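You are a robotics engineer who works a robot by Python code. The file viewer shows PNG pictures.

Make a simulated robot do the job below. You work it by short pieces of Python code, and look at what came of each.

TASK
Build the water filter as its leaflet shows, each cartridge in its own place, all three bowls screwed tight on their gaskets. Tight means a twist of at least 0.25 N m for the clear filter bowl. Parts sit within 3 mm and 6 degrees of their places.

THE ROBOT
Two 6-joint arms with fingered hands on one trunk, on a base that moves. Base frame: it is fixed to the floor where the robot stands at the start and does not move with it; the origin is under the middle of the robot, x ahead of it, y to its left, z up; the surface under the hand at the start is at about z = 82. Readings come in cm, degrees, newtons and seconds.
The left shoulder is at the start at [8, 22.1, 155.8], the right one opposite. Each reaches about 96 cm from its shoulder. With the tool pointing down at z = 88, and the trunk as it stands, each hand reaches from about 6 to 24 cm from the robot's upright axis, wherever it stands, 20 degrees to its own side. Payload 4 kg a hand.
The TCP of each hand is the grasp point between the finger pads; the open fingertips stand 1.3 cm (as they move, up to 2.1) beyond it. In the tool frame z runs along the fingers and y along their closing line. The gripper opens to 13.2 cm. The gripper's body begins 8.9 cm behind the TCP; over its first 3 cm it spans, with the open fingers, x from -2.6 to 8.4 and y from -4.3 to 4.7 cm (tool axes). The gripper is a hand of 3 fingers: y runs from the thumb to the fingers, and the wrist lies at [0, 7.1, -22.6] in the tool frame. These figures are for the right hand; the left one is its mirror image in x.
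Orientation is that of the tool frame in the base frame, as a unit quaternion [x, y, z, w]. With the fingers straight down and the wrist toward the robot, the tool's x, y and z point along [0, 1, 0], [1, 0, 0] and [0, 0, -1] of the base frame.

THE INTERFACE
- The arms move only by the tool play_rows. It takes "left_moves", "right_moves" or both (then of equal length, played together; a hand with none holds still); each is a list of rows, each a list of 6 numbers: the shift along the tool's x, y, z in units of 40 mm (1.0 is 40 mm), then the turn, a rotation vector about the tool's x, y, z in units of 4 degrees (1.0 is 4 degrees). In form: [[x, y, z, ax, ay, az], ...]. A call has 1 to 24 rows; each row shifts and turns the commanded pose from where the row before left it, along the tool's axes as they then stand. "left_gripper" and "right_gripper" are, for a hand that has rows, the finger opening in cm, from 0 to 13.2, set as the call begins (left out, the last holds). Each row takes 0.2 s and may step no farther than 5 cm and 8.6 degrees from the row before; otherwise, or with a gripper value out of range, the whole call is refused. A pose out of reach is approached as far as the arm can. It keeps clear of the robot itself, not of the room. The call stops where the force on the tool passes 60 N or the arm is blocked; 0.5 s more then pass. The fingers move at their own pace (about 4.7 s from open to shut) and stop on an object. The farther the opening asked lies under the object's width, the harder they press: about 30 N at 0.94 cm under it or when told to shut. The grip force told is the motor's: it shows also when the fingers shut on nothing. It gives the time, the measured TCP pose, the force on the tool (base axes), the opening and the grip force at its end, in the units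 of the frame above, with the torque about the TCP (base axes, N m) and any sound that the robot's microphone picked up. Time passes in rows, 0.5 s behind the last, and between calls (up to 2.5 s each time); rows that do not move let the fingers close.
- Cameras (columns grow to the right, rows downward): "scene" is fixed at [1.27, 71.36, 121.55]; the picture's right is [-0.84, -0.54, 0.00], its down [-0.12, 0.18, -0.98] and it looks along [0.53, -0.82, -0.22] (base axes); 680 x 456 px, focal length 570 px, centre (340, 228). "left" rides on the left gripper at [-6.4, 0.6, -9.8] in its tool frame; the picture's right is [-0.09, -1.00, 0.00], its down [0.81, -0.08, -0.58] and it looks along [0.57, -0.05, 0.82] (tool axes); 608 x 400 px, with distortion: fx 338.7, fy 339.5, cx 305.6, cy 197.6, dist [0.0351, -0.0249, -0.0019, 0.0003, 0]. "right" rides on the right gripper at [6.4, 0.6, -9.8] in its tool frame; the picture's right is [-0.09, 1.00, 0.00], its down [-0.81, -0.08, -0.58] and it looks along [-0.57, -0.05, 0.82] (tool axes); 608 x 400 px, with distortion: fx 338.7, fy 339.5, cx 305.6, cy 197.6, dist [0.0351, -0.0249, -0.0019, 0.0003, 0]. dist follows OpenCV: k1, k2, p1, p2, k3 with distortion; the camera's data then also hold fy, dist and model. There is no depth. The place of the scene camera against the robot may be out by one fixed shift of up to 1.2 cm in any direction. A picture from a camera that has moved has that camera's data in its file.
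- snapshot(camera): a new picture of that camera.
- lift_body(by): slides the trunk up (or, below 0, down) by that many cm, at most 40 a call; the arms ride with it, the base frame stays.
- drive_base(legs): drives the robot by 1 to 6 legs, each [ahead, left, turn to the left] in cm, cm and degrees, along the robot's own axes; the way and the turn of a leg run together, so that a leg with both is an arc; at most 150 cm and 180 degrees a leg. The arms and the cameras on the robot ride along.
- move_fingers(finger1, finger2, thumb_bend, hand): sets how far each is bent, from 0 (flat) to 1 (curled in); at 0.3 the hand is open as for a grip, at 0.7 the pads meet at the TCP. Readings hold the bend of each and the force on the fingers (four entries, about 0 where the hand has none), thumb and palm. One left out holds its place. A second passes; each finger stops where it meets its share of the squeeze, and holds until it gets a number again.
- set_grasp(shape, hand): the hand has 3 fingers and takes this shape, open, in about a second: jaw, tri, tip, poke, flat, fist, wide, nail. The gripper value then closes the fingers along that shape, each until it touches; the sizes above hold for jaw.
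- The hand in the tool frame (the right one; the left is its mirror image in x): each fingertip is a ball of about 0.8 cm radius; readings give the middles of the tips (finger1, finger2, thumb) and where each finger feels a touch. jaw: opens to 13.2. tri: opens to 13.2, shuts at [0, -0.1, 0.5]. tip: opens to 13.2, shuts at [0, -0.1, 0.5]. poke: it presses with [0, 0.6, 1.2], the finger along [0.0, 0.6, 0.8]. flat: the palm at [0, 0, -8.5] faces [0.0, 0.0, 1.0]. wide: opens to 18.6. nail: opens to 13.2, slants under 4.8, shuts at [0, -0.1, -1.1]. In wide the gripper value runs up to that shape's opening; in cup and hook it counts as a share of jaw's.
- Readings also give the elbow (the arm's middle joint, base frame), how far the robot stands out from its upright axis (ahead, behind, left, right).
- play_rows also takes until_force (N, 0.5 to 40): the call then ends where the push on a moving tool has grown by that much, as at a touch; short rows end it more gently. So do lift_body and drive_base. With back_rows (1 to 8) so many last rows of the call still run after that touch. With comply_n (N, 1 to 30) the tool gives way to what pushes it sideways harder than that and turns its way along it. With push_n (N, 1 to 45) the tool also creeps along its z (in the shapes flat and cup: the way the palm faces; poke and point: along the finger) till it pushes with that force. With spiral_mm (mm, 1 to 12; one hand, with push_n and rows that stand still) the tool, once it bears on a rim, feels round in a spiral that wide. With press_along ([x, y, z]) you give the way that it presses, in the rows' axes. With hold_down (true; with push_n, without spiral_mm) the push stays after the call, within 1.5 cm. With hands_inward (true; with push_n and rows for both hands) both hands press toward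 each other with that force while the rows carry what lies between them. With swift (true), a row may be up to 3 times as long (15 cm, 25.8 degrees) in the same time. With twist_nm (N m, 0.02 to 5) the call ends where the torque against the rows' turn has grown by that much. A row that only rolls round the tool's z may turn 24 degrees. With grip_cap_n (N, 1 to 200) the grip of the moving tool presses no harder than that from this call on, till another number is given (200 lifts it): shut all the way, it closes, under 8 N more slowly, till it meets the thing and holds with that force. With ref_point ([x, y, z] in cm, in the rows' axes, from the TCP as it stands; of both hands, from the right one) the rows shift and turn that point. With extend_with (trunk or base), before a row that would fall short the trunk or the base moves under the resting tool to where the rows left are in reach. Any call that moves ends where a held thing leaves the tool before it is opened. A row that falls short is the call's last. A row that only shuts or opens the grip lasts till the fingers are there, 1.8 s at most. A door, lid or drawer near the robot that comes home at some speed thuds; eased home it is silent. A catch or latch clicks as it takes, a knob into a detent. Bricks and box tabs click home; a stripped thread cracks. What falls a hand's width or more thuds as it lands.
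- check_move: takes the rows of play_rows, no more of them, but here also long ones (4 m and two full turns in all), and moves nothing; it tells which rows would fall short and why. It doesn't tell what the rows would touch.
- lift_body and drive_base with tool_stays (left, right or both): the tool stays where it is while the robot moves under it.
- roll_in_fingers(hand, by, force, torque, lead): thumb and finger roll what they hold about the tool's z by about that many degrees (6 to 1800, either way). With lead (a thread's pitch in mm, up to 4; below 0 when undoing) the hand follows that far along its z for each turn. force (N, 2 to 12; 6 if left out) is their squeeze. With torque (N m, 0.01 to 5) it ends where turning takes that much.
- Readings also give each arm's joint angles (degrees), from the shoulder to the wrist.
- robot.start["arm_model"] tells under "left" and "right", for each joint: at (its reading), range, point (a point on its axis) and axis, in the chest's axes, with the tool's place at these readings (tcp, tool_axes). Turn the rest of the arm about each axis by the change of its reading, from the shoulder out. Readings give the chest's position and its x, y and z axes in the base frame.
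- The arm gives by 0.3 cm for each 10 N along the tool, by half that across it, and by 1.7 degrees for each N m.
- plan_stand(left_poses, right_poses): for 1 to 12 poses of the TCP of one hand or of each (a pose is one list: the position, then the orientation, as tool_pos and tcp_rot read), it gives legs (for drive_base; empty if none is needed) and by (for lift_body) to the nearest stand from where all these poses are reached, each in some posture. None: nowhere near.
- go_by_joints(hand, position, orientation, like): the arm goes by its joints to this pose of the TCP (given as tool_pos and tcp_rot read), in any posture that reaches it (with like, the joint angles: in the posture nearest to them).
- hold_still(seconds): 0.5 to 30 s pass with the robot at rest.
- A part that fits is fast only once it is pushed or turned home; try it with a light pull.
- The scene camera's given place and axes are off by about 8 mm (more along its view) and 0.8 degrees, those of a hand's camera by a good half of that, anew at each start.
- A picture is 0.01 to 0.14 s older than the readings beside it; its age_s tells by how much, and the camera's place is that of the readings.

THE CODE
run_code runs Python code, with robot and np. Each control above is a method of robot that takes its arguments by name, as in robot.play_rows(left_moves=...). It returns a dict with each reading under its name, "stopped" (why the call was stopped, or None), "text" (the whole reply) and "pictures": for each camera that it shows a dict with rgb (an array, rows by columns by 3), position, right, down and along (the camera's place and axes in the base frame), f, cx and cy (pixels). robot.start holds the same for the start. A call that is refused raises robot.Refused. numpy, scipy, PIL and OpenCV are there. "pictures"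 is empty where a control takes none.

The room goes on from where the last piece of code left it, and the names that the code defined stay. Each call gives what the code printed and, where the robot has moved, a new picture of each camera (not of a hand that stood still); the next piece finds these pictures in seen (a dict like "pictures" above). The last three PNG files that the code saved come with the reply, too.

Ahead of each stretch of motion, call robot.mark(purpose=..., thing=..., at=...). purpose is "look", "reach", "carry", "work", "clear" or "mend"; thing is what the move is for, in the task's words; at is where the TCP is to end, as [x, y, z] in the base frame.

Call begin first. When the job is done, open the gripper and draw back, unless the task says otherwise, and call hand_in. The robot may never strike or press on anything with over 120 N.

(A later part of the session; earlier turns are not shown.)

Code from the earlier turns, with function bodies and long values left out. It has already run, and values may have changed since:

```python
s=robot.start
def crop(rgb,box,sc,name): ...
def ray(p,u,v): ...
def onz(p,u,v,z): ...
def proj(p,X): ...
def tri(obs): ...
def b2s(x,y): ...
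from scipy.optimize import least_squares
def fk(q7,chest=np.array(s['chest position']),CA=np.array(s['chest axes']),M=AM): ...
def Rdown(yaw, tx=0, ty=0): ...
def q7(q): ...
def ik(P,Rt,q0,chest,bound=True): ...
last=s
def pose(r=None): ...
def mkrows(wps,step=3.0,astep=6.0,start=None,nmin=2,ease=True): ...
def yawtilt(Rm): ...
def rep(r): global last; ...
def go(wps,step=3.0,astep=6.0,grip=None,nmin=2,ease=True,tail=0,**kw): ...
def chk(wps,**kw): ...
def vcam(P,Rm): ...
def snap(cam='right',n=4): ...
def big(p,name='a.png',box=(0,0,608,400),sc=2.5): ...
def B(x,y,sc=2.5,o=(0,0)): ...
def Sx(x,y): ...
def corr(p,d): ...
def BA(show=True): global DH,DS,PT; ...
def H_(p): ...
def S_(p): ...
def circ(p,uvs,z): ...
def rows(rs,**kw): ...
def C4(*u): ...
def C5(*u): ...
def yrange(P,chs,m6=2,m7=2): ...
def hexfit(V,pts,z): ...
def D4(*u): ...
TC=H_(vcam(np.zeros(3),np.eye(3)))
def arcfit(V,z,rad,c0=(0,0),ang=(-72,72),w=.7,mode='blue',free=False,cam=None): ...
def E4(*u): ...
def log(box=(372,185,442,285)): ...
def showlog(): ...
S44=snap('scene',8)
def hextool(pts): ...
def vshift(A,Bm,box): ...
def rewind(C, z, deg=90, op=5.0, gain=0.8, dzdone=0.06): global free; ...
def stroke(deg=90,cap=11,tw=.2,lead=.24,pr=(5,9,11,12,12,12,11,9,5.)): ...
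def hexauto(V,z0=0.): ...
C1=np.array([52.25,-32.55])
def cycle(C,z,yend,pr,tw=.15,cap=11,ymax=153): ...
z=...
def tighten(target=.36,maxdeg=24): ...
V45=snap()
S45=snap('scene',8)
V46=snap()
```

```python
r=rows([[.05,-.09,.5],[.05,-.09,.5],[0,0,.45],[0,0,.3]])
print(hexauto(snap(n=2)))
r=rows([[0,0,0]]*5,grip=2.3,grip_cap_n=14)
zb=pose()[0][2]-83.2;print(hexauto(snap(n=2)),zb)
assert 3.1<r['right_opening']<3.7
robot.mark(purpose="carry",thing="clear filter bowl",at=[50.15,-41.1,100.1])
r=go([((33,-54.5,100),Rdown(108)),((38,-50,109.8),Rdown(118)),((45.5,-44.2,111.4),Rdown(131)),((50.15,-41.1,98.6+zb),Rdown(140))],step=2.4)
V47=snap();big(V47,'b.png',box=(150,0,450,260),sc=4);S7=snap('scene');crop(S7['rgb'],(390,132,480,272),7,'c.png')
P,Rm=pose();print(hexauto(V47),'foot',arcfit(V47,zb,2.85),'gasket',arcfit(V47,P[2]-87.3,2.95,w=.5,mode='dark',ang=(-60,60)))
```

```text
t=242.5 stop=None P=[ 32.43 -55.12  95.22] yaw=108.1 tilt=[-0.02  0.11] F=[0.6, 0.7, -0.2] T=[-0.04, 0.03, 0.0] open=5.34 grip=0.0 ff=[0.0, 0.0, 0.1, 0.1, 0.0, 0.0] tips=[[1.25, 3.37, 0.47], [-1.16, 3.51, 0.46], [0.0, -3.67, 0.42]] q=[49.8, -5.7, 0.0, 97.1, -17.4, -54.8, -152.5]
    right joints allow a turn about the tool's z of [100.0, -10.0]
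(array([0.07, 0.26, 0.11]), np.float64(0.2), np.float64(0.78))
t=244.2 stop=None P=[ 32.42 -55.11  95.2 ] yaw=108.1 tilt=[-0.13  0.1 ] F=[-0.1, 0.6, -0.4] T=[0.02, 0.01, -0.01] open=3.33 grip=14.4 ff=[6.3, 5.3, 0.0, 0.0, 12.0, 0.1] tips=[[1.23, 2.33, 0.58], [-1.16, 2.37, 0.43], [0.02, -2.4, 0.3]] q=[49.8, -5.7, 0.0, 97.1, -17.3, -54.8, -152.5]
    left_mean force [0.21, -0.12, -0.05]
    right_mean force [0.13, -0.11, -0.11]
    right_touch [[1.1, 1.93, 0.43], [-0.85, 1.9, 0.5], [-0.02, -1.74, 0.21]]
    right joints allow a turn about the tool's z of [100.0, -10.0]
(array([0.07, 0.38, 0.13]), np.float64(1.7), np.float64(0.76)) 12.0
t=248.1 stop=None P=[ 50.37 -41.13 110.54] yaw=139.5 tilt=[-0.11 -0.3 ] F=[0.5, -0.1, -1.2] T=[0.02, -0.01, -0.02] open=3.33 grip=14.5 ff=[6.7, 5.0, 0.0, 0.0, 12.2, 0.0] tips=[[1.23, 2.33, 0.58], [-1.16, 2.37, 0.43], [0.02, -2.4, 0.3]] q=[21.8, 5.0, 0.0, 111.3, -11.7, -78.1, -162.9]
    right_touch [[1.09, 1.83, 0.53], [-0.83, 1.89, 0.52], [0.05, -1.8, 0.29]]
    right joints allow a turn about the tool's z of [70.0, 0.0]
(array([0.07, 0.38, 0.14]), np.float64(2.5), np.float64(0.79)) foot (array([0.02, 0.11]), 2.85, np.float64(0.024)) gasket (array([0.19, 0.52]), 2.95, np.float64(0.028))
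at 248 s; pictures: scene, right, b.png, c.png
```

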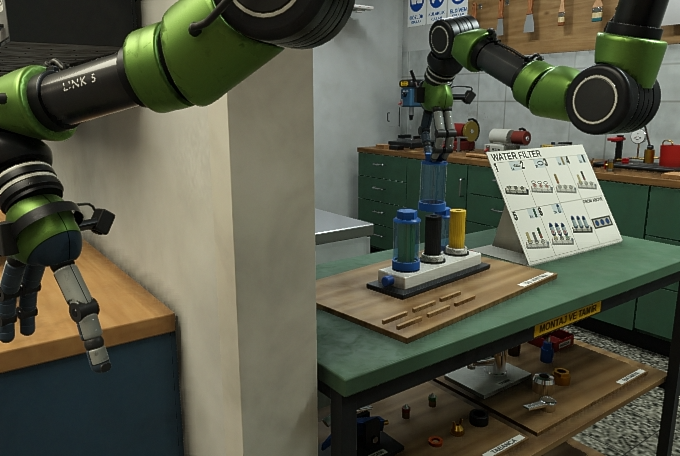

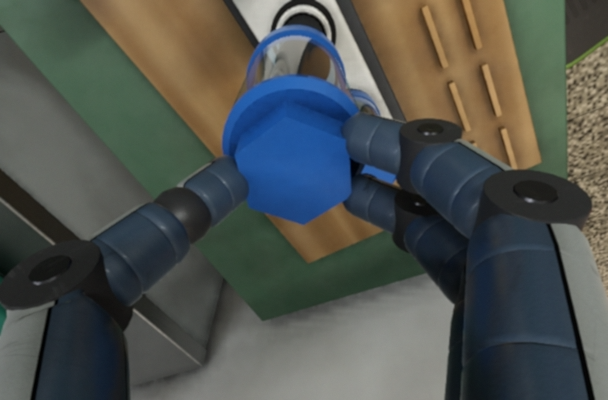

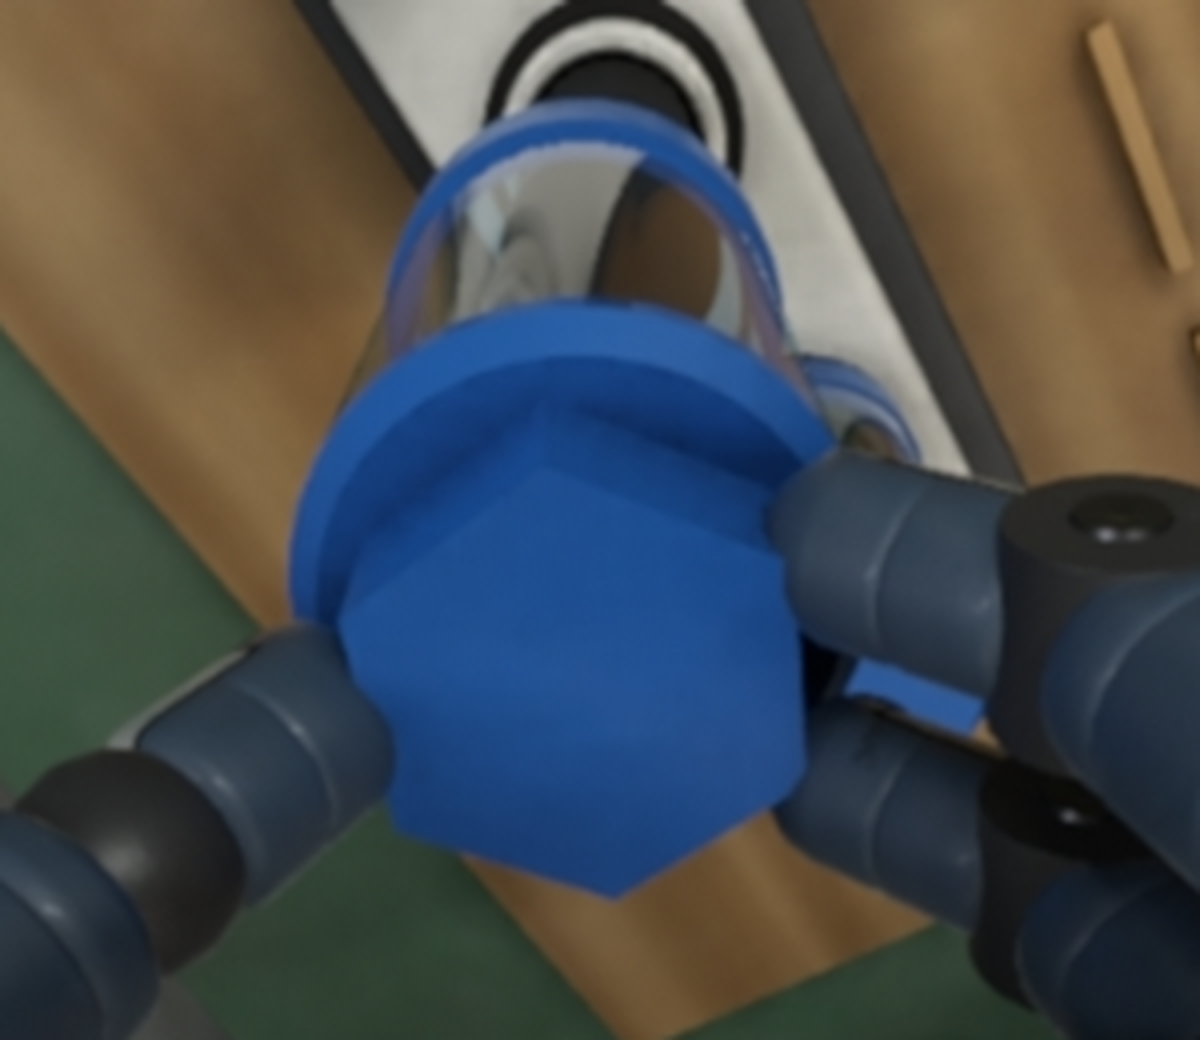

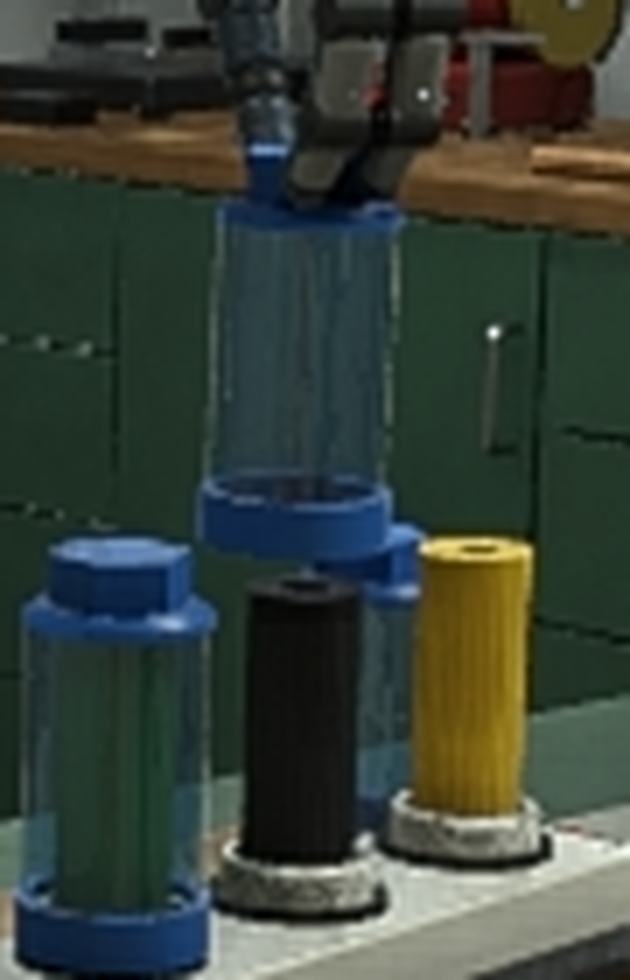

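```python
r=rows([[.02,.22,.5,-.9,.4,0],[0,0,.7]]+[[0,0,1]]*7+[[0,0,.6],[0,0,.45]],until_force=4)
V48=snap();big(V48,'b.png',box=(200,0,400,130),sc=6);S7=snap('scene');crop(S7['rgb'],(398,178,468,278),10,'c.png')
P,Rm=pose();print('foot',arcfit(V48,zb,2.85),P[2]-zb)
```

```text
t=252.2 stop=None P=[ 49.95 -40.96 101.27] yaw=140.2 tilt=[-1.02  0.03] F=[-0.1, 0.3, -0.8] T=[0.0, -0.03, 0.01] open=3.33 grip=13.8 ff=[6.8, 5.1, 0.1, 0.0, 12.3, 0.1] tips=[[1.23, 2.33, 0.58], [-1.16, 2.37, 0.43], [0.02, -2.4, 0.3]] q=[21.7, 1.9, 0.0, 99.5, -12.7, -64.2, -160.1]
    right_touch [[1.12, 1.76, 0.48], [-0.81, 1.85, 0.48], [0.01, -1.82, 0.33]]
    right joints allow a turn about the tool's z of [90.0, -10.0]
foot (array([0.02, 0.11]), 2.85, np.float64(0.025)) 89.27
at 252 s; pictures: scene, right, b.png, c.png
```

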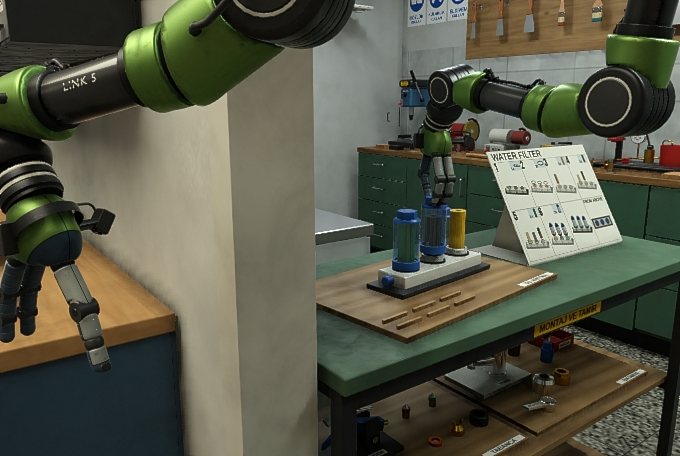

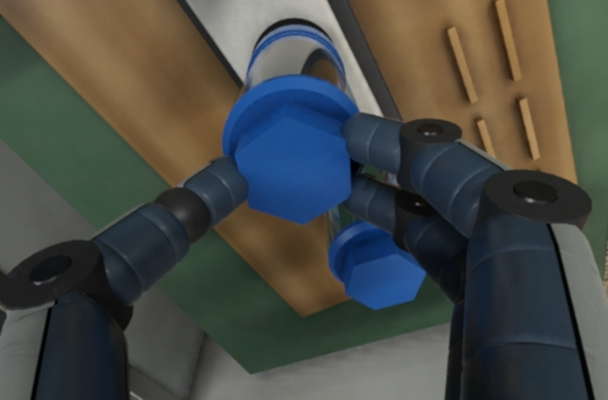

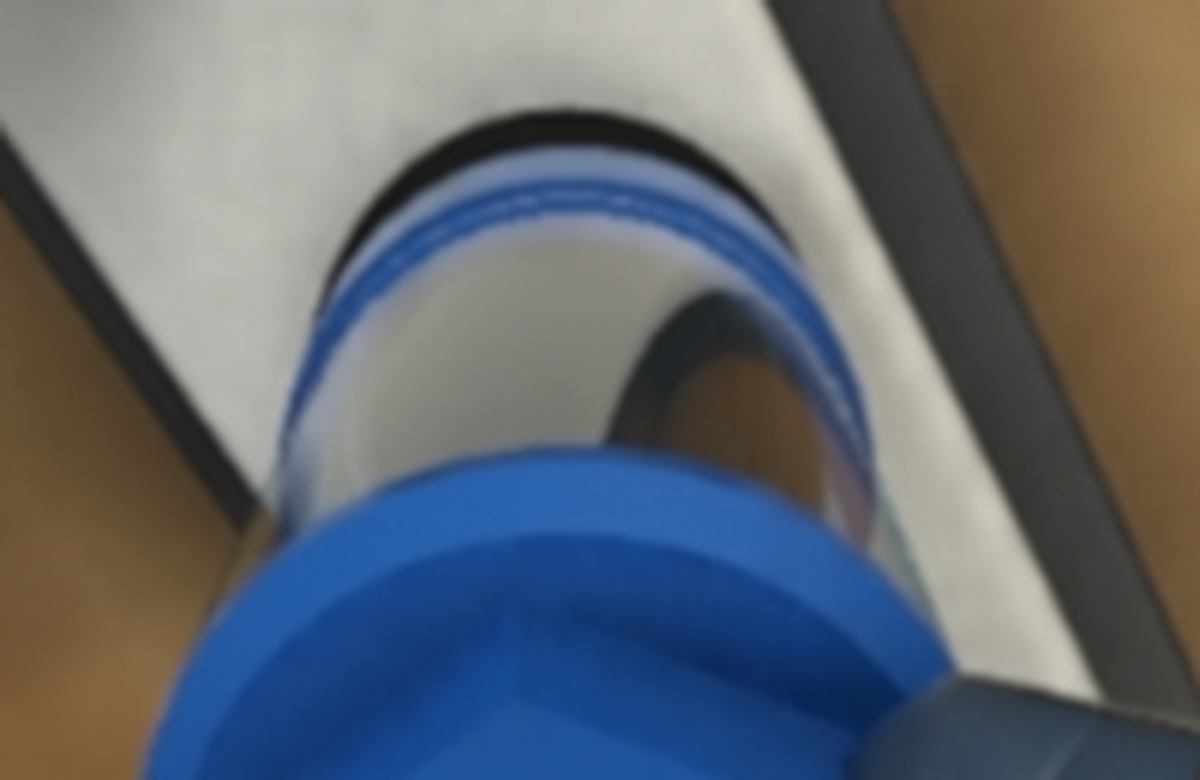

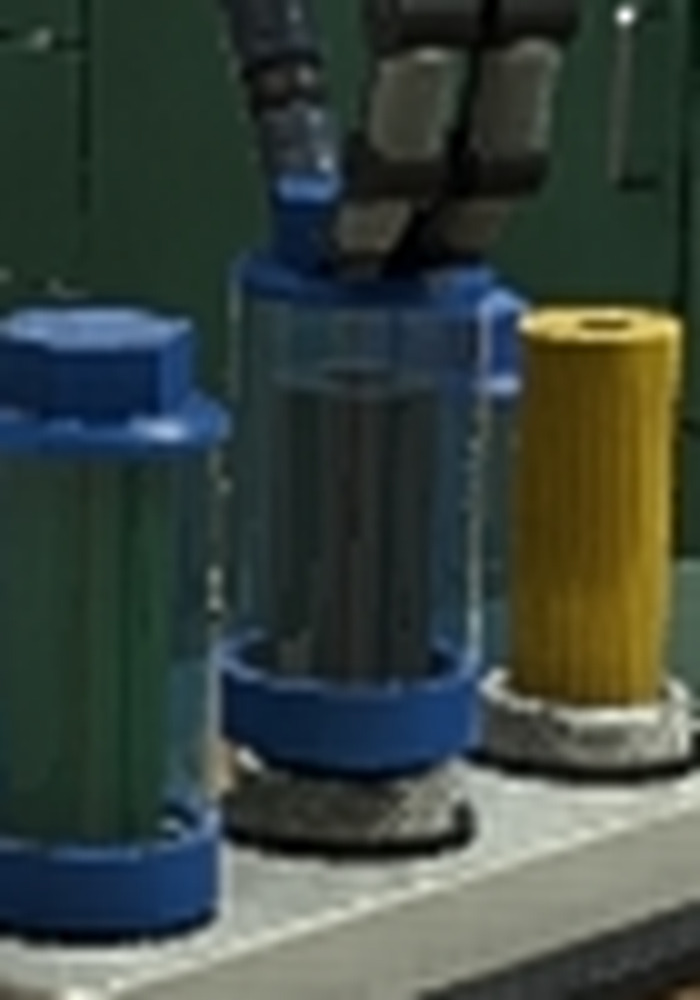

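```python
X=np.array([onz(TC,*B(*u,6,(200,0)),P[2]-87.35)[:2] for u in[(345,250),(400,180),(480,124),(570,107),(660,125),(730,172),(790,242)]])
o=least_squares(lambda c:np.linalg.norm(X-c,axis=1)-2.95,[0,0]);print(o.x,o.fun)
d=np.clip(o.x-[.02,.11],-.15,.15)
r=rows([[d[0]*.8,d[1]*.8,.2]]+[[0,0,.17]]*7,until_force=3)
V49=snap();big(V49,'b.png',box=(200,0,400,130),sc=4);S49=snap('scene',8);crop(S49['rgb'],(398,178,468,278),10,'c.png');print(hexauto(V49),pose()[0][2]-zb)
```

```text
[-0.03  0.01] [-0.04 -0.03  0.03  0.04  0.03 -0.03 -0.05]
t=254.4 stop=stopped in row 8 (right hand): the force on the tool changed by as much as was asked; the commanded pose now lies on the row's line, as far along as the tool got P=[ 49.96 -41.06 100.16] yaw=140.2 tilt=[-0.92  0.08] F=[1.4, -1.0, -2.5] T=[-0.01, -0.06, -0.02] open=3.21 grip=14.4 ff=[6.1, 4.9, 0.0, 0.0, 12.3, 0.0] tips=[[1.24, 2.33, 0.54], [-1.22, 2.27, 0.55], [0.04, -2.49, 0.4]] q=[21.7, 1.7, 0.0, 97.7, -13.0, -62.2, -159.6]
    right_touch [[1.13, 1.8, 0.56], [-0.75, 1.87, 0.48], [-0.07, -1.8, 0.44]]
    right joints allow a turn about the tool's z of [100.0, -10.0]
    stopped in row 8 (right hand) the force on the tool changed by as much as was asked; the commanded pose now lies on the row's line, as far along as the tool got
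(array([0.05, 0.28, 0.24]), np.float64(2.7), np.float64(0.8)) 88.16
at 254 s; pictures: scene, right, b.png, c.png
```

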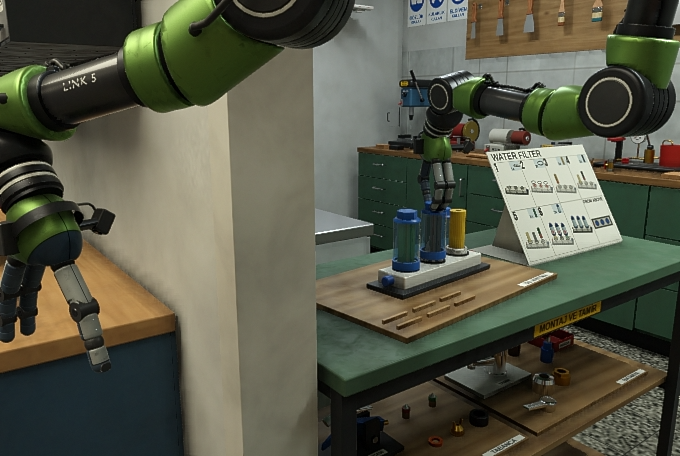

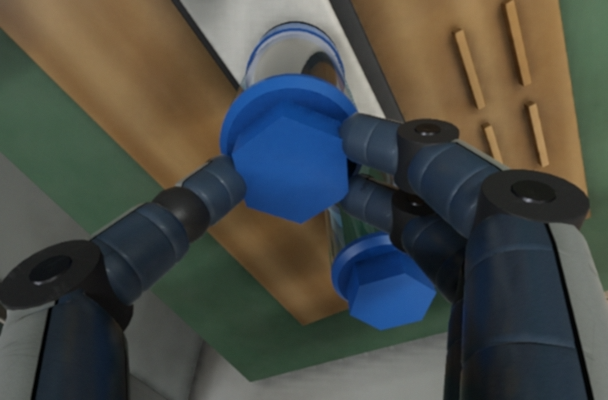

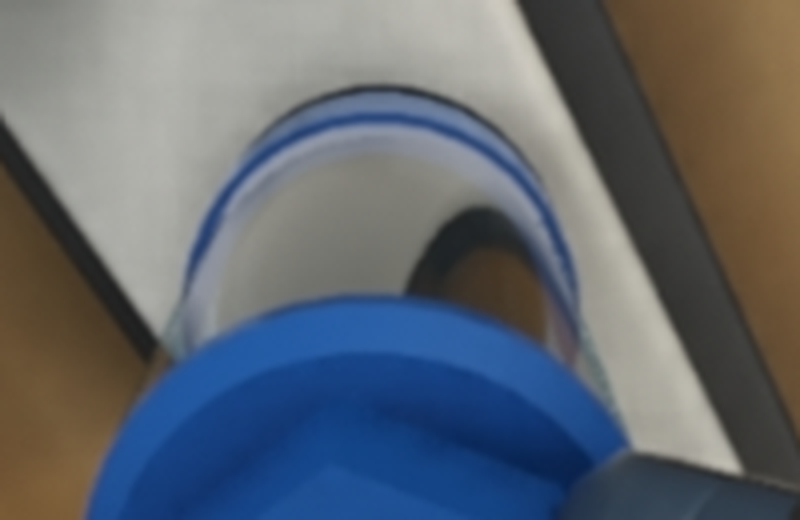

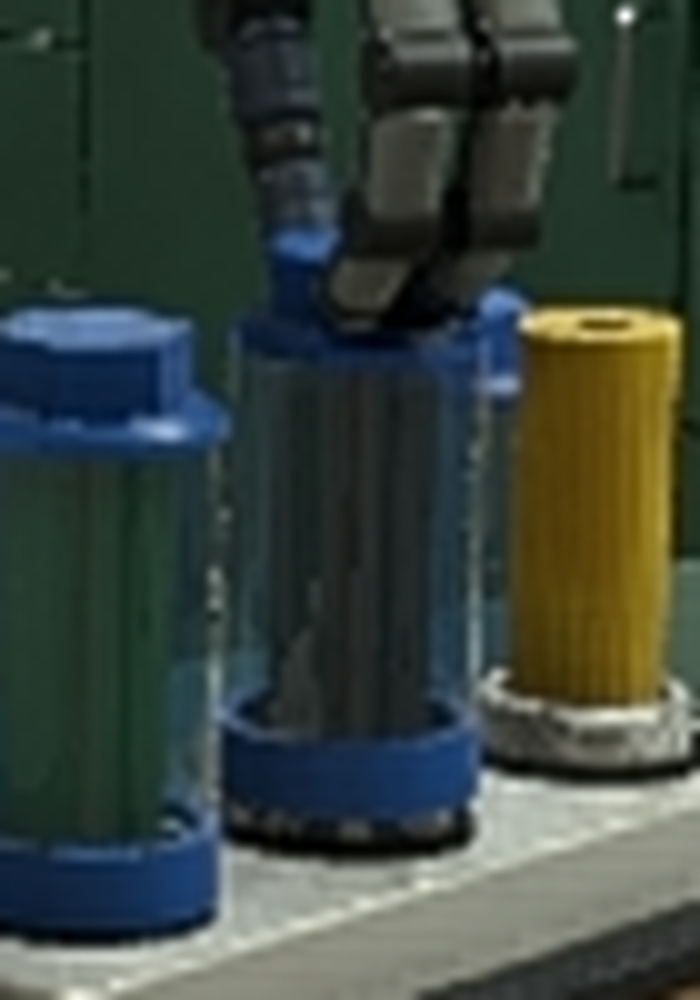

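```python
robot.mark(purpose="work",thing="clear filter bowl",at=[50.1,-41.15,99.4])
C2=np.array([50.1,-41.15]);REF=np.array([.05,-.02,0])
r=rows([[0,-.05,.06,.45,-.04,0]]*2+[[0,0,0]],push_n=2.5,grip_cap_n=11);free=pose()
def hexang():
    h=hexauto(snap(n=2));return yawtilt(pose()[1])[0]+h[1],h
a0,_=hexang();turned=0
def upd(exp):
    global a0,turned
    a,h=hexang();d=exp+((a0-a)-exp+30)%60-30;turned+=d;a0=a;print('   turned',round(turned),h);return h
r=rows([[0,0,0,0,0,a] for a in(5,9,12,12,12,12,12,10,6)],push_n=2.5,twist_nm=.2,ref_point=list(REF));upd(90)
BOX2=(398,178,468,278)
for k in range(3):
    if r['stopped']: break
    z=100.08-turned/360*.2
    r=cycle(C2,z,48,(5,9,11,12,12,12,11,9,5.),tw=.2,ymax=142);upd(90);log(BOX2)
    print('px',vshift(S49,snap('scene'),(421,246,445,257)))
showlog()
```

```text
t=255.3 stop=None P=[ 50.01 -41.05 100.11] yaw=140.1 tilt=[-0.25  0.26] F=[-1.1, 0.3, 4.8] T=[0.01, 0.03, 0.03] open=3.21 grip=11.1 ff=[6.4, 4.6, 0.0, 0.1, 10.8, 0.1] tips=[[1.24, 2.33, 0.54], [-1.22, 2.27, 0.55], [0.04, -2.49, 0.4]] q=[21.6, 1.7, 0.0, 97.4, -13.4, -61.5, -159.3]
    right_touch [[1.03, 1.8, 0.53], [-0.84, 1.75, 0.43], [0.05, -1.78, 0.41]]
    right joints allow a turn about the tool's z of [100.0, -10.0]
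t=257.7 stop=None P=[ 50.02 -41.15 100.08] yaw=49.8 tilt=[ 0.47 -0.05] F=[0.5, -3.2, -0.7] T=[-0.01, -0.02, 0.05] open=3.31 grip=10.9 ff=[4.6, 3.7, 0.0, 0.0, 11.1, 0.0] tips=[[1.24, 2.33, 0.54], [-1.12, 2.3, 0.39], [0.04, -2.49, 0.4]] q=[16.3, 15.9, 0.0, 79.3, -38.8, -109.2, -74.5]
    right_touch [[1.16, 1.69, 0.42], [-0.76, 1.84, 0.5], [-0.07, -1.88, 0.41]]
    right joints allow a turn about the tool's z of [10.0, -100.0]
   turned 90 (array([0.02, 0.21, 0.21]), np.float64(3.0), np.float64(0.91))
t=260.8 stop=None P=[ 50.26 -41.06 100.06] yaw=142.2 tilt=[0.1  0.05] F=[0.3, -0.5, 0.0] T=[-0.01, 0.01, 0.01] open=5.01 grip=0.0 ff=[0.0, 0.0, 0.1, 0.1, 0.1, 0.1] tips=[[1.18, 3.26, 0.5], [-1.19, 3.32, 0.57], [-0.05, -3.39, 0.43]] q=[22.0, 1.4, 0.0, 97.6, -11.6, -60.4, -162.0]
    right joints allow a turn about the tool's z of [100.0, 0.0]
t=262.0 stop=None P=[ 50.27 -41.04 100.01] yaw=142.2 tilt=[0. 0.] F=[0.7, 1.0, 0.0] T=[0.08, 0.01, 0.06] open=3.29 grip=11.0 ff=[5.4, 3.4, 0.1, 0.1, 8.8, 0.0] tips=[[1.16, 2.55, 0.54], [-1.19, 2.04, 0.57], [0.04, -2.45, 0.28]] q=[22.0, 1.4, 0.0, 97.6, -11.5, -60.4, -161.9]
    left_mean force [0.14, 0.19, -0.16]
    right_mean force [0.37, -0.01, 0.0]
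    right_touch [[0.91, 1.94, 0.56], [-0.87, 1.51, 0.48], [0.33, -1.9, 0.33]]
    right joints allow a turn about the tool's z of [100.0, 0.0]
t=264.3 stop=None P=[ 50.02 -41.34 100.04] yaw=48.1 tilt=[ 0.26 -0.59] F=[-1.2, -5.4, -0.3] T=[0.02, 0.01, 0.06] open=3.27 grip=10.4 ff=[4.6, 2.4, 0.0, 0.0, 11.2, 0.1] tips=[[1.16, 2.4, 0.53], [-1.18, 2.1, 0.38], [0.03, -2.61, 0.42]] q=[16.5, 16.0, 0.0, 79.0, -38.5, -109.7, -72.7]
    right_touch [[0.86, 1.88, 0.75], [-0.78, 1.5, 0.39], [0.3, -1.94, 0.37]]
    right joints allow a turn about the tool's z of [10.0, -100.0]
   turned 185 (array([0.15, 0.36, 0.12]), np.float64(29.8), np.float64(0.95))
px 0.45
t=268.2 stop=None P=[ 50.07 -41.23  99.88] yaw=137.9 tilt=[-0.09  0.21] F=[-0.2, 0.1, 0.6] T=[0.02, -0.01, 0.02] open=5.02 grip=0.0 ff=[0.1, 0.1, 0.0, 0.0, 0.0, 0.0] tips=[[1.18, 3.34, 0.42], [-1.27, 3.25, 0.53], [0.01, -3.39, 0.38]] q=[21.4, 1.7, 0.0, 97.1, -15.1, -61.6, -156.6]
    right joints allow a turn about the tool's z of [100.0, -10.0]
t=269.4 stop=None P=[ 50.04 -41.18  99.87] yaw=137.8 tilt=[-0.41  0.07] F=[0.5, -0.1, 1.0] T=[0.05, 0.08, 0.0] open=3.41 grip=11.0 ff=[4.9, 4.3, 0.0, 0.0, 9.1, 0.0] tips=[[1.16, 2.48, 0.51], [-1.18, 2.45, 0.53], [0.0, -2.45, 0.35]] q=[21.4, 1.6, 0.0, 97.2, -15.1, -61.8, -156.4]
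    left_mean force [-0.07, 0.06, -0.02]
    right_mean force [-0.38, 0.16, 0.2]
    right_touch [[0.9, 2.08, 0.98], [-0.89, 1.92, 0.61], [-0.09, -1.79, 0.37]]
    right joints allow a turn about the tool's z of [100.0, -10.0]
t=271.7 stop=None P=[ 50.07 -41.28  99.85] yaw=47.8 tilt=[ 0.13 -0.3 ] F=[-3.5, -1.3, 1.1] T=[0.11, 0.0, 0.06] open=3.29 grip=11.0 ff=[5.9, 3.9, 0.1, 0.0, 11.6, 0.0] tips=[[1.24, 2.33, 0.53], [-1.2, 2.38, 0.46], [0.02, -2.48, 0.37]] q=[16.5, 16.1, 0.0, 78.7, -38.1, -109.7, -72.5]
    right_touch [[0.89, 2.08, 1.06], [-0.88, 1.78, 0.59], [0.03, -1.86, 0.37]]
    right joints allow a turn about the tool's z of [10.0, -100.0]
   turned 274 (array([-0.  ,  0.27,  0.03]), np.float64(0.6), np.float64(0.95))
px 0.65
t=274.8 stop=None P=[ 49.97 -40.96  99.94] yaw=138.3 tilt=[0. 0.] F=[-0.2, 0.8, -0.7] T=[0.01, 0.0, 0.02] open=5.02 grip=0.1 ff=[0.1, 0.1, 0.1, 0.0, 0.1, 0.0] tips=[[1.22, 3.27, 0.53], [-1.15, 3.27, 0.47], [-0.05, -3.38, 0.4]] q=[21.4, 1.4, 0.0, 97.4, -14.7, -61.2, -156.9]
    right joints allow a turn about the tool's z of [100.0, -10.0]
t=276.0 stop=None P=[ 50.11 -41.1   99.83] yaw=138.3 tilt=[ 0.05 -0.1 ] F=[2.9, -1.0, -0.2] T=[-0.02, 0.02, 0.05] open=3.41 grip=10.9 ff=[4.0, 2.2, 0.1, 0.1, 9.5, 0.0] tips=[[1.24, 2.46, 0.55], [-1.17, 2.26, 0.38], [-0.01, -2.59, 0.37]] q=[21.4, 1.4, 0.0, 97.4, -14.7, -61.1, -156.9]
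    left_mean force [0.02, 0.08, -0.2]
    right_mean force [1.57, -1.08, 0.15]
    right_touch [[0.84, 1.78, 0.48], [-0.8, 1.56, 0.3], [0.22, -2.02, 0.32]]
    right joints allow a turn about the tool's z of [100.0, -10.0]
t=278.4 stop=None P=[ 49.95 -41.41  99.85] yaw=48.1 tilt=[ 0.13 -0.3 ] F=[-0.6, -4.6, 0.0] T=[-0.01, 0.0, 0.02] open=3.37 grip=10.9 ff=[4.0, 2.9, 0.0, 0.0, 10.3, 0.0] tips=[[1.2, 2.26, 0.52], [-1.17, 2.1, 0.41], [-0.01, -2.59, 0.37]] q=[16.6, 15.9, 0.0, 78.9, -38.3, -109.5, -72.9]
    right_touch [[0.85, 1.78, 0.48], [-0.84, 1.63, 0.45], [0.19, -1.98, 0.43]]
    right joints allow a turn about the tool's z of [10.0, -100.0]
   turned 366 (array([0.1 , 0.37, 0.02]), np.float64(28.8), np.float64(0.95))
px 0.85
at 278 s; pictures: scene, right, c.png
```

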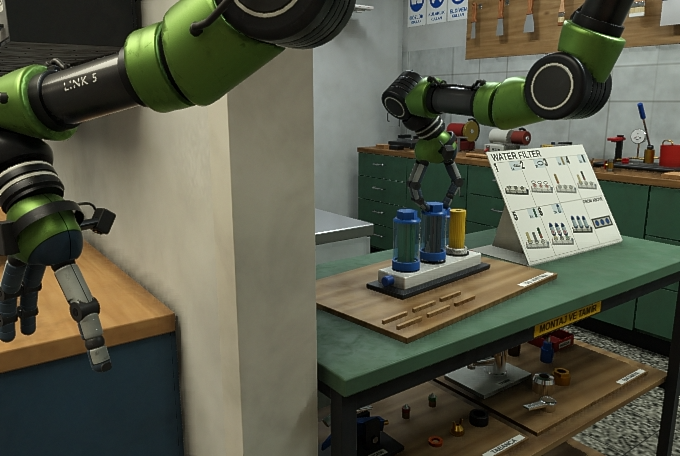

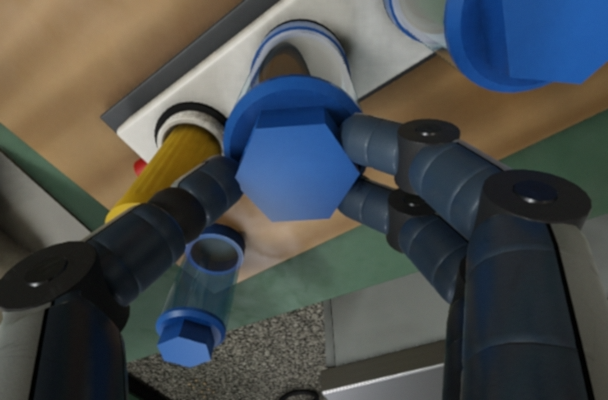

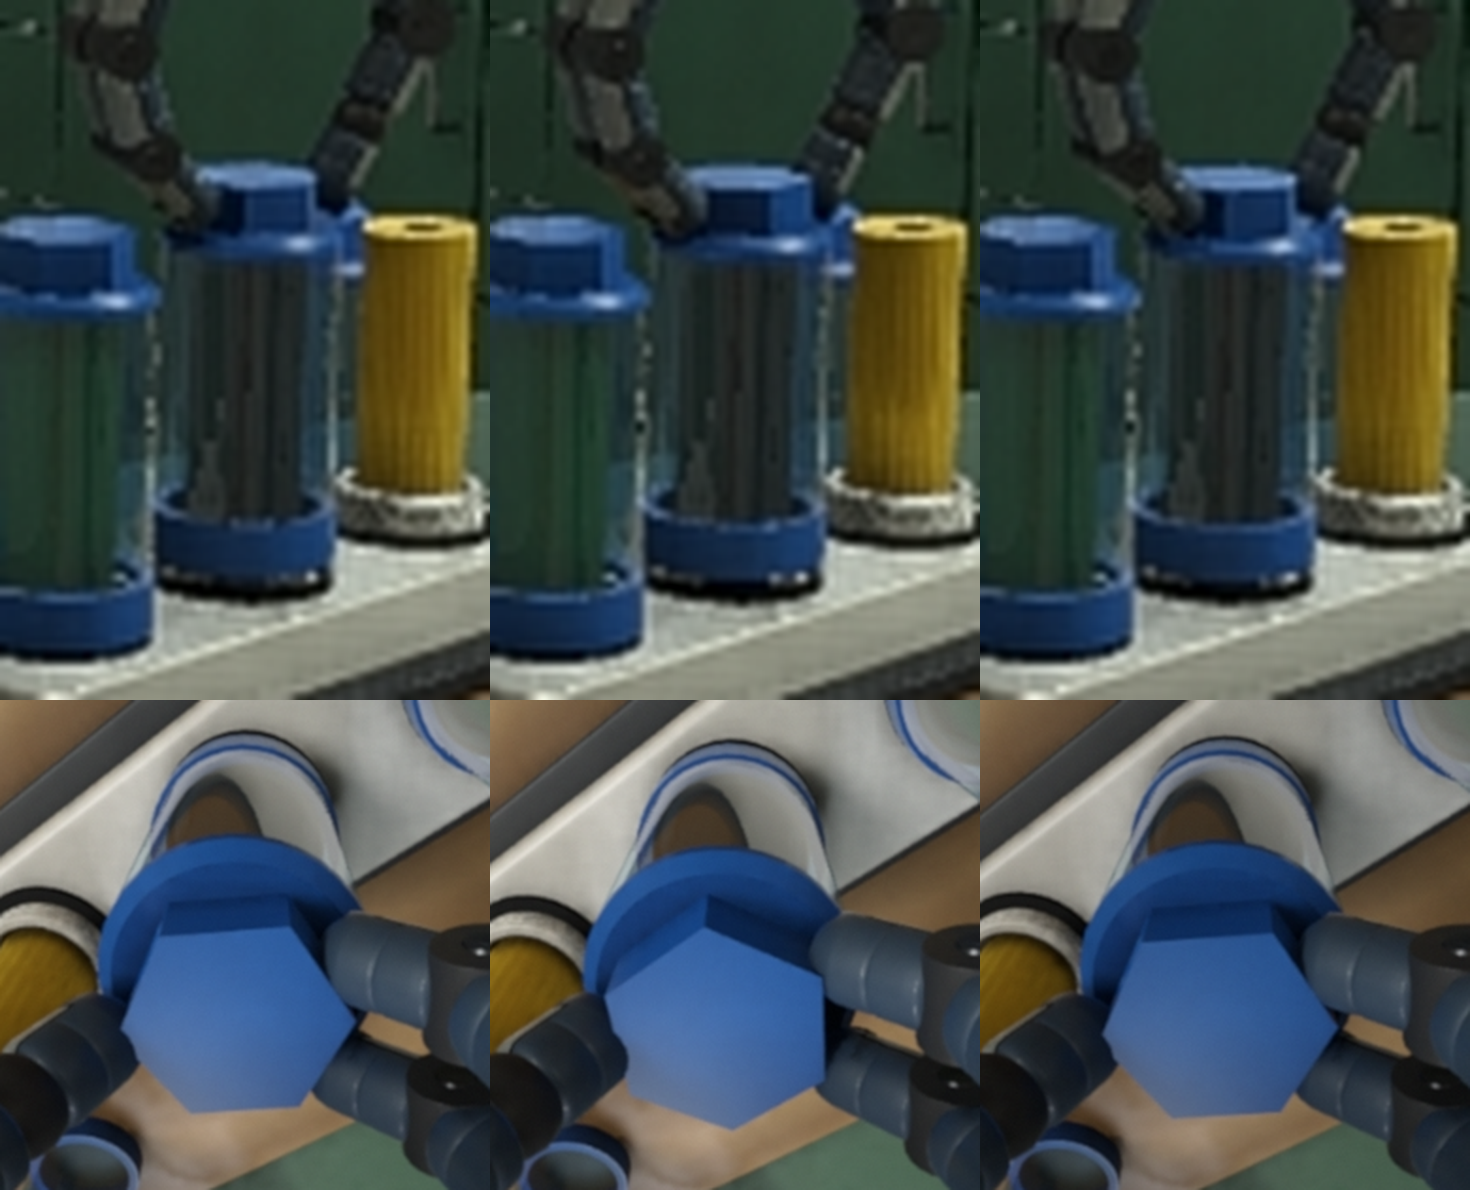

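```python
_rep=rep
def rep(r):
    global last;last=r
    P,Rm=pose(r);y,t=yawtilt(Rm)
    ex={k:r[k] for k in r if k not in s and not any(w in k for w in('mean force','touch','joints allow','stopped'))}
    print(f"t={r['t']} stop={r['stopped']} P={P} yaw={y:.1f} tilt={t} F={r['right_ft_force']} T={r['right_torque']} open={r['right_opening']} grip={r['right_grip_force']}",ex or '')
    return r
C2=np.array([50.12,-41.2])
for k in range(8):
    z=100.1-turned/360*.2
    if turned>960: r=cycle(C2,z,max(48,139-(1078-turned)),(5,8,9,9,9,9,8,8,7,5),tw=.15,ymax=142)
    else: r=cycle(C2,z,48,(5,9,11,12,12,12,11,9,5.),tw=.2,ymax=142)
    upd(yawtilt(free[1])[0]-yawtilt(pose()[1])[0])
    print('px',vshift(S49,snap('scene'),(421,246,445,257)))
    if r['stopped'] or r['right_torque'][2]>.14 or turned>1060: break
log(BOX2);showlog()
```

```text
t=282.4 stop=None P=[ 50.09 -41.28  99.73] yaw=136.9 tilt=[ 0.05 -0.11] F=[0.4, -0.4, -0.5] T=[0.0, 0.02, 0.02] open=5.02 grip=0.1 
t=283.6 stop=None P=[ 50.11 -41.15  99.64] yaw=136.7 tilt=[-0.11 -0.05] F=[-1.3, 1.1, 0.2] T=[0.05, 0.11, 0.0] open=3.49 grip=11.4 
t=285.9 stop=None P=[ 50.05 -41.31  99.7 ] yaw=47.8 tilt=[ 0.02 -0.26] F=[-3.5, 0.2, -0.2] T=[0.08, -0.05, 0.06] open=3.43 grip=10.8 
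   turned 453 (array([ 0.05,  0.29, -0.  ]), np.float64(1.3), np.float64(0.95))
px 1.05
t=289.1 stop=None P=[ 50.22 -41.26  99.75] yaw=139.3 tilt=[-0.1  -0.05] F=[0.5, 0.1, 0.3] T=[-0.02, 0.0, 0.02] open=4.98 grip=0.0 
t=290.4 stop=None P=[ 50.25 -41.22  99.74] yaw=139.2 tilt=[-0.1  -0.05] F=[0.7, 0.2, 0.8] T=[0.08, 0.11, 0.02] open=3.41 grip=7.1 
t=292.6 stop=None P=[ 49.96 -41.34  99.66] yaw=47.5 tilt=[0.15 0.07] F=[-2.3, -1.6, -0.4] T=[0.05, 0.0, 0.02] open=3.3 grip=10.9 
   turned 546 (array([0.13, 0.39, 0.03]), np.float64(28.5), np.float64(0.95))
px 1.3
t=295.7 stop=None P=[ 50.09 -41.24  99.82] yaw=136.8 tilt=[0.21 0.09] F=[-0.1, -0.7, -0.6] T=[0.0, -0.04, 0.01] open=4.99 grip=0.2 
t=296.9 stop=None P=[ 50.1  -41.13  99.66] yaw=136.4 tilt=[0. 0.] F=[-0.7, 0.9, -0.5] T=[0.03, 0.11, 0.0] open=3.39 grip=11.1 
t=299.3 stop=None P=[ 49.98 -41.31  99.63] yaw=47.4 tilt=[-0.04 -0.11] F=[-2.0, -1.9, -0.6] T=[-0.02, 0.03, 0.02] open=3.31 grip=11.0 
   turned 633 (array([0.05, 0.35, 0.08]), np.float64(2.1), np.float64(0.94))
px 1.5
t=302.4 stop=None P=[ 50.12 -41.09  99.86] yaw=140.2 tilt=[ 0.1  -0.21] F=[-0.1, 0.2, -0.1] T=[-0.01, 0.01, 0.01] open=5.08 grip=0.0 
t=303.4 stop=None P=[ 50.24 -40.97  99.76] yaw=140.2 tilt=[-0.01 -0.26] F=[2.1, -0.9, 0.6] T=[-0.01, -0.01, 0.03] open=3.52 grip=10.8 
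t=305.7 stop=None P=[ 50.01 -41.3   99.66] yaw=47.8 tilt=[0.19 0.17] F=[-4.0, -4.8, 2.4] T=[-0.02, 0.02, 0.03] open=3.31 grip=11.1 
   turned 725 (array([0.1 , 0.37, 0.11]), np.float64(29.2), np.float64(0.94))
px 1.65
t=310.1 stop=None P=[ 50.2  -41.16  99.73] yaw=136.5 tilt=[0.17 0.2 ] F=[0.1, 0.7, 0.1] T=[0.01, -0.01, 0.01] open=4.99 grip=0.0 
t=311.1 stop=None P=[ 50.12 -41.15  99.62] yaw=136.3 tilt=[0.06 0.15] F=[-0.6, 1.4, -0.5] T=[0.05, 0.05, 0.02] open=3.49 grip=10.9 
t=313.3 stop=None P=[ 50.   -41.27  99.55] yaw=48.1 tilt=[ 0.07 -0.15] F=[0.0, -2.1, 0.3] T=[0.04, -0.03, 0.04] open=3.44 grip=10.8 
   turned 813 (array([0.07, 0.34, 0.01]), np.float64(1.1), np.float64(0.95))
px 1.8
t=316.5 stop=None P=[ 50.13 -41.28  99.48] yaw=138.9 tilt=[0.06 0.15] F=[-0.5, -0.9, 0.3] T=[0.04, -0.01, -0.02] open=5.03 grip=0.0 
t=317.5 stop=None P=[ 50.18 -41.31  99.48] yaw=138.9 tilt=[-0.05  0.1 ] F=[2.9, -2.1, -0.1] T=[0.0, 0.02, 0.05] open=3.57 grip=11.2 
t=319.9 stop=None P=[ 49.84 -41.36  99.49] yaw=48.2 tilt=[ 0.11 -0.04] F=[-2.8, -4.6, -0.2] T=[-0.02, -0.01, 0.07] open=3.51 grip=11.0 
   turned 904 (array([0.01, 0.45, 0.01]), np.float64(-29.6), np.float64(0.96))
px 2.05
t=323.9 stop=None P=[ 50.08 -41.12  99.66] yaw=138.3 tilt=[-0.2   0.16] F=[1.1, 1.0, -0.5] T=[-0.01, 0.01, 0.03] open=4.89 grip=0.1 
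t=324.9 stop=None P=[ 49.98 -41.07  99.52] yaw=138.2 tilt=[-0.36 -0.04] F=[-0.4, 1.0, 0.3] T=[0.07, 0.03, -0.05] open=3.29 grip=10.6 
t=327.1 stop=None P=[ 50.06 -41.3   99.55] yaw=47.9 tilt=[0.25 0.02] F=[-2.6, 0.1, 1.4] T=[0.0, -0.03, 0.01] open=3.32 grip=11.4 
   turned 993 (array([-0.01,  0.34,  0.08]), np.float64(1.1), np.float64(0.93))
px 2.4
t=330.3 stop=None P=[ 50.16 -41.04  99.45] yaw=139.4 tilt=[-0.11 -0.3 ] F=[-0.6, 0.0, 0.3] T=[-0.04, 0.01, 0.02] open=5.0 grip=0.1 
t=331.5 stop=None P=[ 50.17 -41.06  99.45] yaw=139.3 tilt=[-0.22 -0.35] F=[3.0, 0.0, 0.6] T=[-0.01, 0.03, 0.06] open=3.32 grip=11.5 
t=334.0 stop=None P=[ 49.94 -41.3   99.41] yaw=54.5 tilt=[0. 0.] F=[-2.0, -2.8, 0.5] T=[0.04, -0.05, 0.06] open=3.31 grip=11.0 
   turned 1078 (array([0.06, 0.42, 0.02]), np.float64(-29.7), np.float64(0.96))
px 2.5
at 334 s; pictures: scene, right, c.png
```

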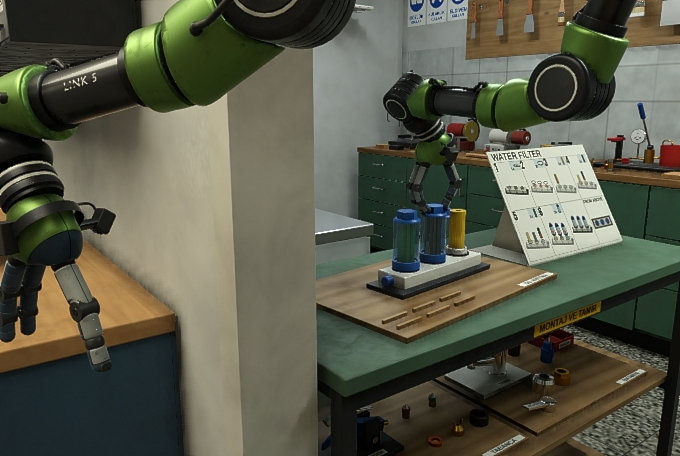

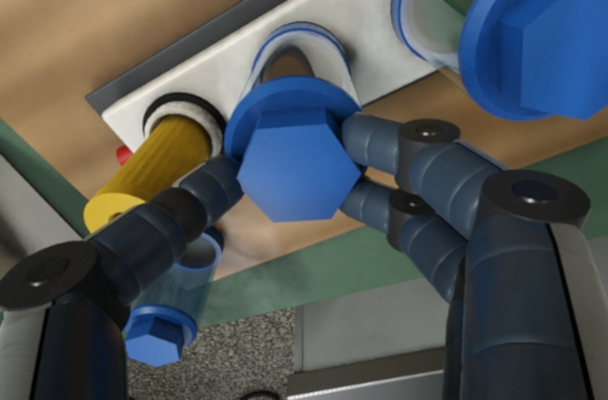

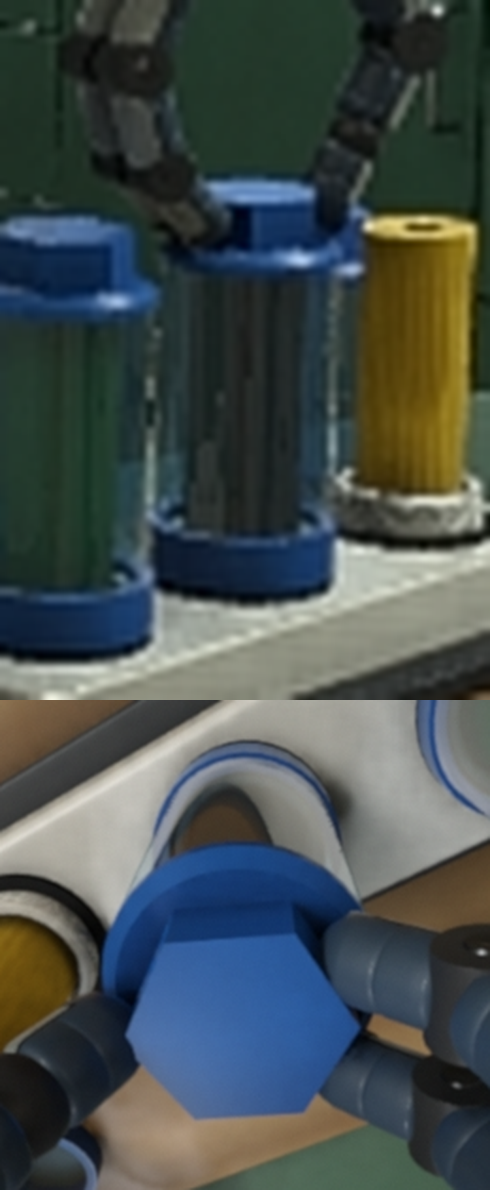

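```python
def tighten(first=30,target=.35,ymin=50):
    rows([[0,0,0]],grip=2.0,grip_cap_n=20)
    a=first
    for i in range(6):
        n=max(2,int(np.ceil(a/2.5)))
        r=rows([[0,0,0,0,0,a/n]]*n,twist_nm=max(.1,.46-max(0,last['right_torque'][2])),ref_point=list(REF));upd(a*.7)
        T=r['right_torque'][2]
        if T>=target or r['stopped']: break
        a=float(np.clip((target+.04-T)/.022,2,14))
        if yawtilt(pose()[1])[0]-a<ymin: break
rewind(C2,99.48,deg=88.5,gain=.5,dzdone=.05)
tighten()
log(BOX2);showlog()
```

```text
t=337.1 stop=None P=[ 50.07 -41.23  99.5 ] yaw=142.9 tilt=[0.   0.26] F=[0.9, -0.3, -0.2] T=[-0.01, 0.01, 0.01] open=5.06 grip=0.2 
t=338.3 stop=None P=[ 49.9  -41.18  99.47] yaw=142.8 tilt=[-0.15  0.05] F=[-0.3, 0.1, 0.9] T=[0.07, 0.04, 0.01] open=3.53 grip=20.1 
t=341.6 stop=None P=[ 49.94 -41.22  99.47] yaw=113.3 tilt=[0.07 0.25] F=[-1.0, 2.0, 0.6] T=[0.02, 0.01, 0.27] open=3.43 grip=20.0 
   turned 1103 (array([-0.06,  0.46,  0.08]), np.float64(6.6), np.float64(0.73))
t=342.7 stop=None P=[ 50.17 -41.16  99.28] yaw=107.9 tilt=[-0.02  0.11] F=[2.0, -0.8, -0.3] T=[-0.01, 0.04, 0.3] open=3.3 grip=20.3 
   turned 1103 (array([0.08, 0.47, 0.08]), np.float64(11.9), np.float64(0.69))
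t=343.5 stop=None P=[ 50.17 -41.17  99.28] yaw=103.9 tilt=[-0.11 -0.01] F=[3.9, -1.5, -0.6] T=[-0.03, 0.0, 0.42] open=3.3 grip=20.3 
   turned 1105 (array([0.09, 0.46, 0.1 ]), np.float64(13.2), np.float64(0.7))
at 343 s; pictures: scene, right, c.png
```

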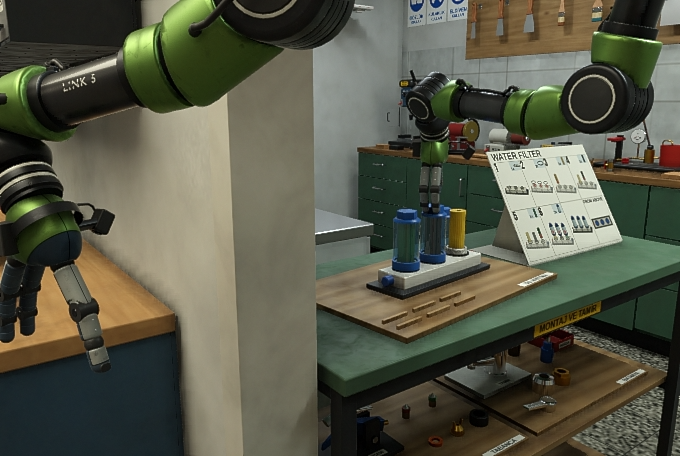

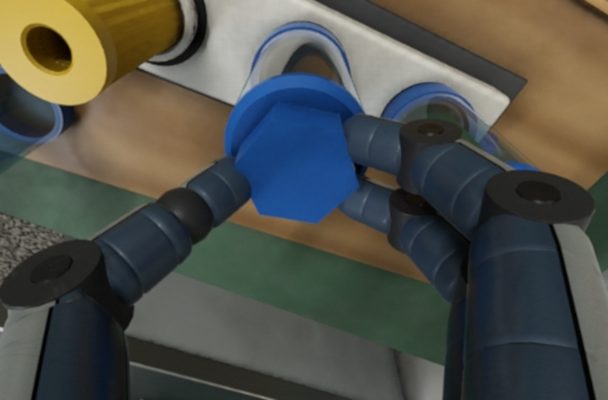

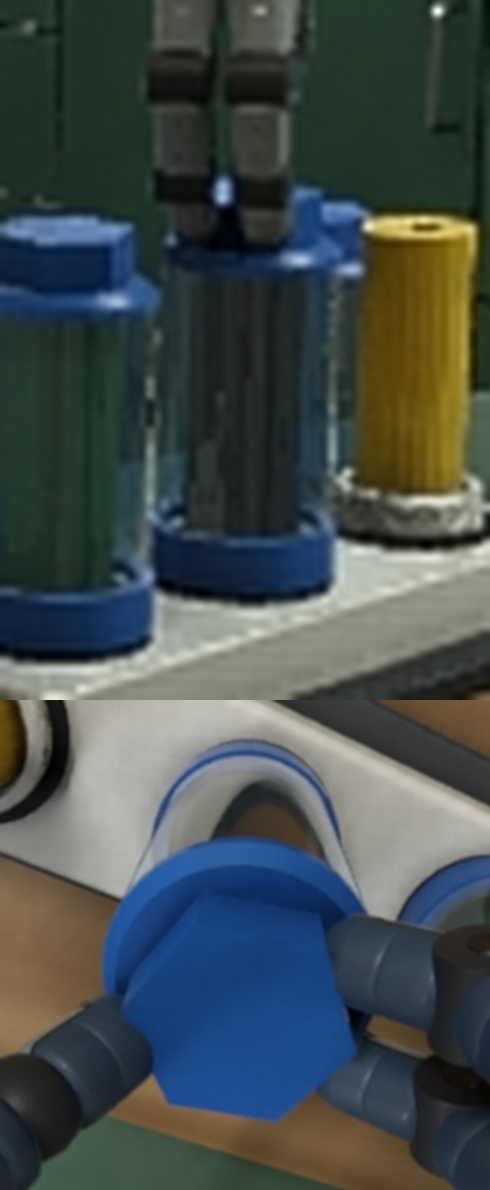

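```python
robot.mark(purpose="clear",thing="clear filter bowl",at=[50.3,-41.5,102.5])
r=rows([[0,0,0]],grip=5.3)
robot.mark(purpose="reach",thing="clear filter bowl",at=[56.2,-60.7,95.2])
r=go([((50.3,-41.6,102.4),Rdown(103)),((54,-53,102.2),Rdown(96)),((56.1,-60.2,99.2),Rdown(91)),((56.2,-60.7,97.2),Rdown(91))],step=2.4)
V50=snap();big(V50,'b.png');h=hexauto(V50,2.0);print(h)
```

```text
t=345.6 stop=None P=[ 50.14 -41.11  99.3 ] yaw=104.4 tilt=[-0.14  0.21] F=[0.3, 0.4, -0.6] T=[0.03, 0.01, -0.03] open=5.25 grip=0.1 
t=349.3 stop=None P=[ 55.56 -60.91  97.36] yaw=89.7 tilt=[ 0.11 -0.23] F=[0.7, -0.6, 1.5] T=[-0.03, 0.02, -0.01] open=5.26 grip=0.0 
(array([-0.39,  0.32,  2.16]), np.float64(14.6), np.float64(0.8))
at 349 s; pictures: scene, right, b.png
```

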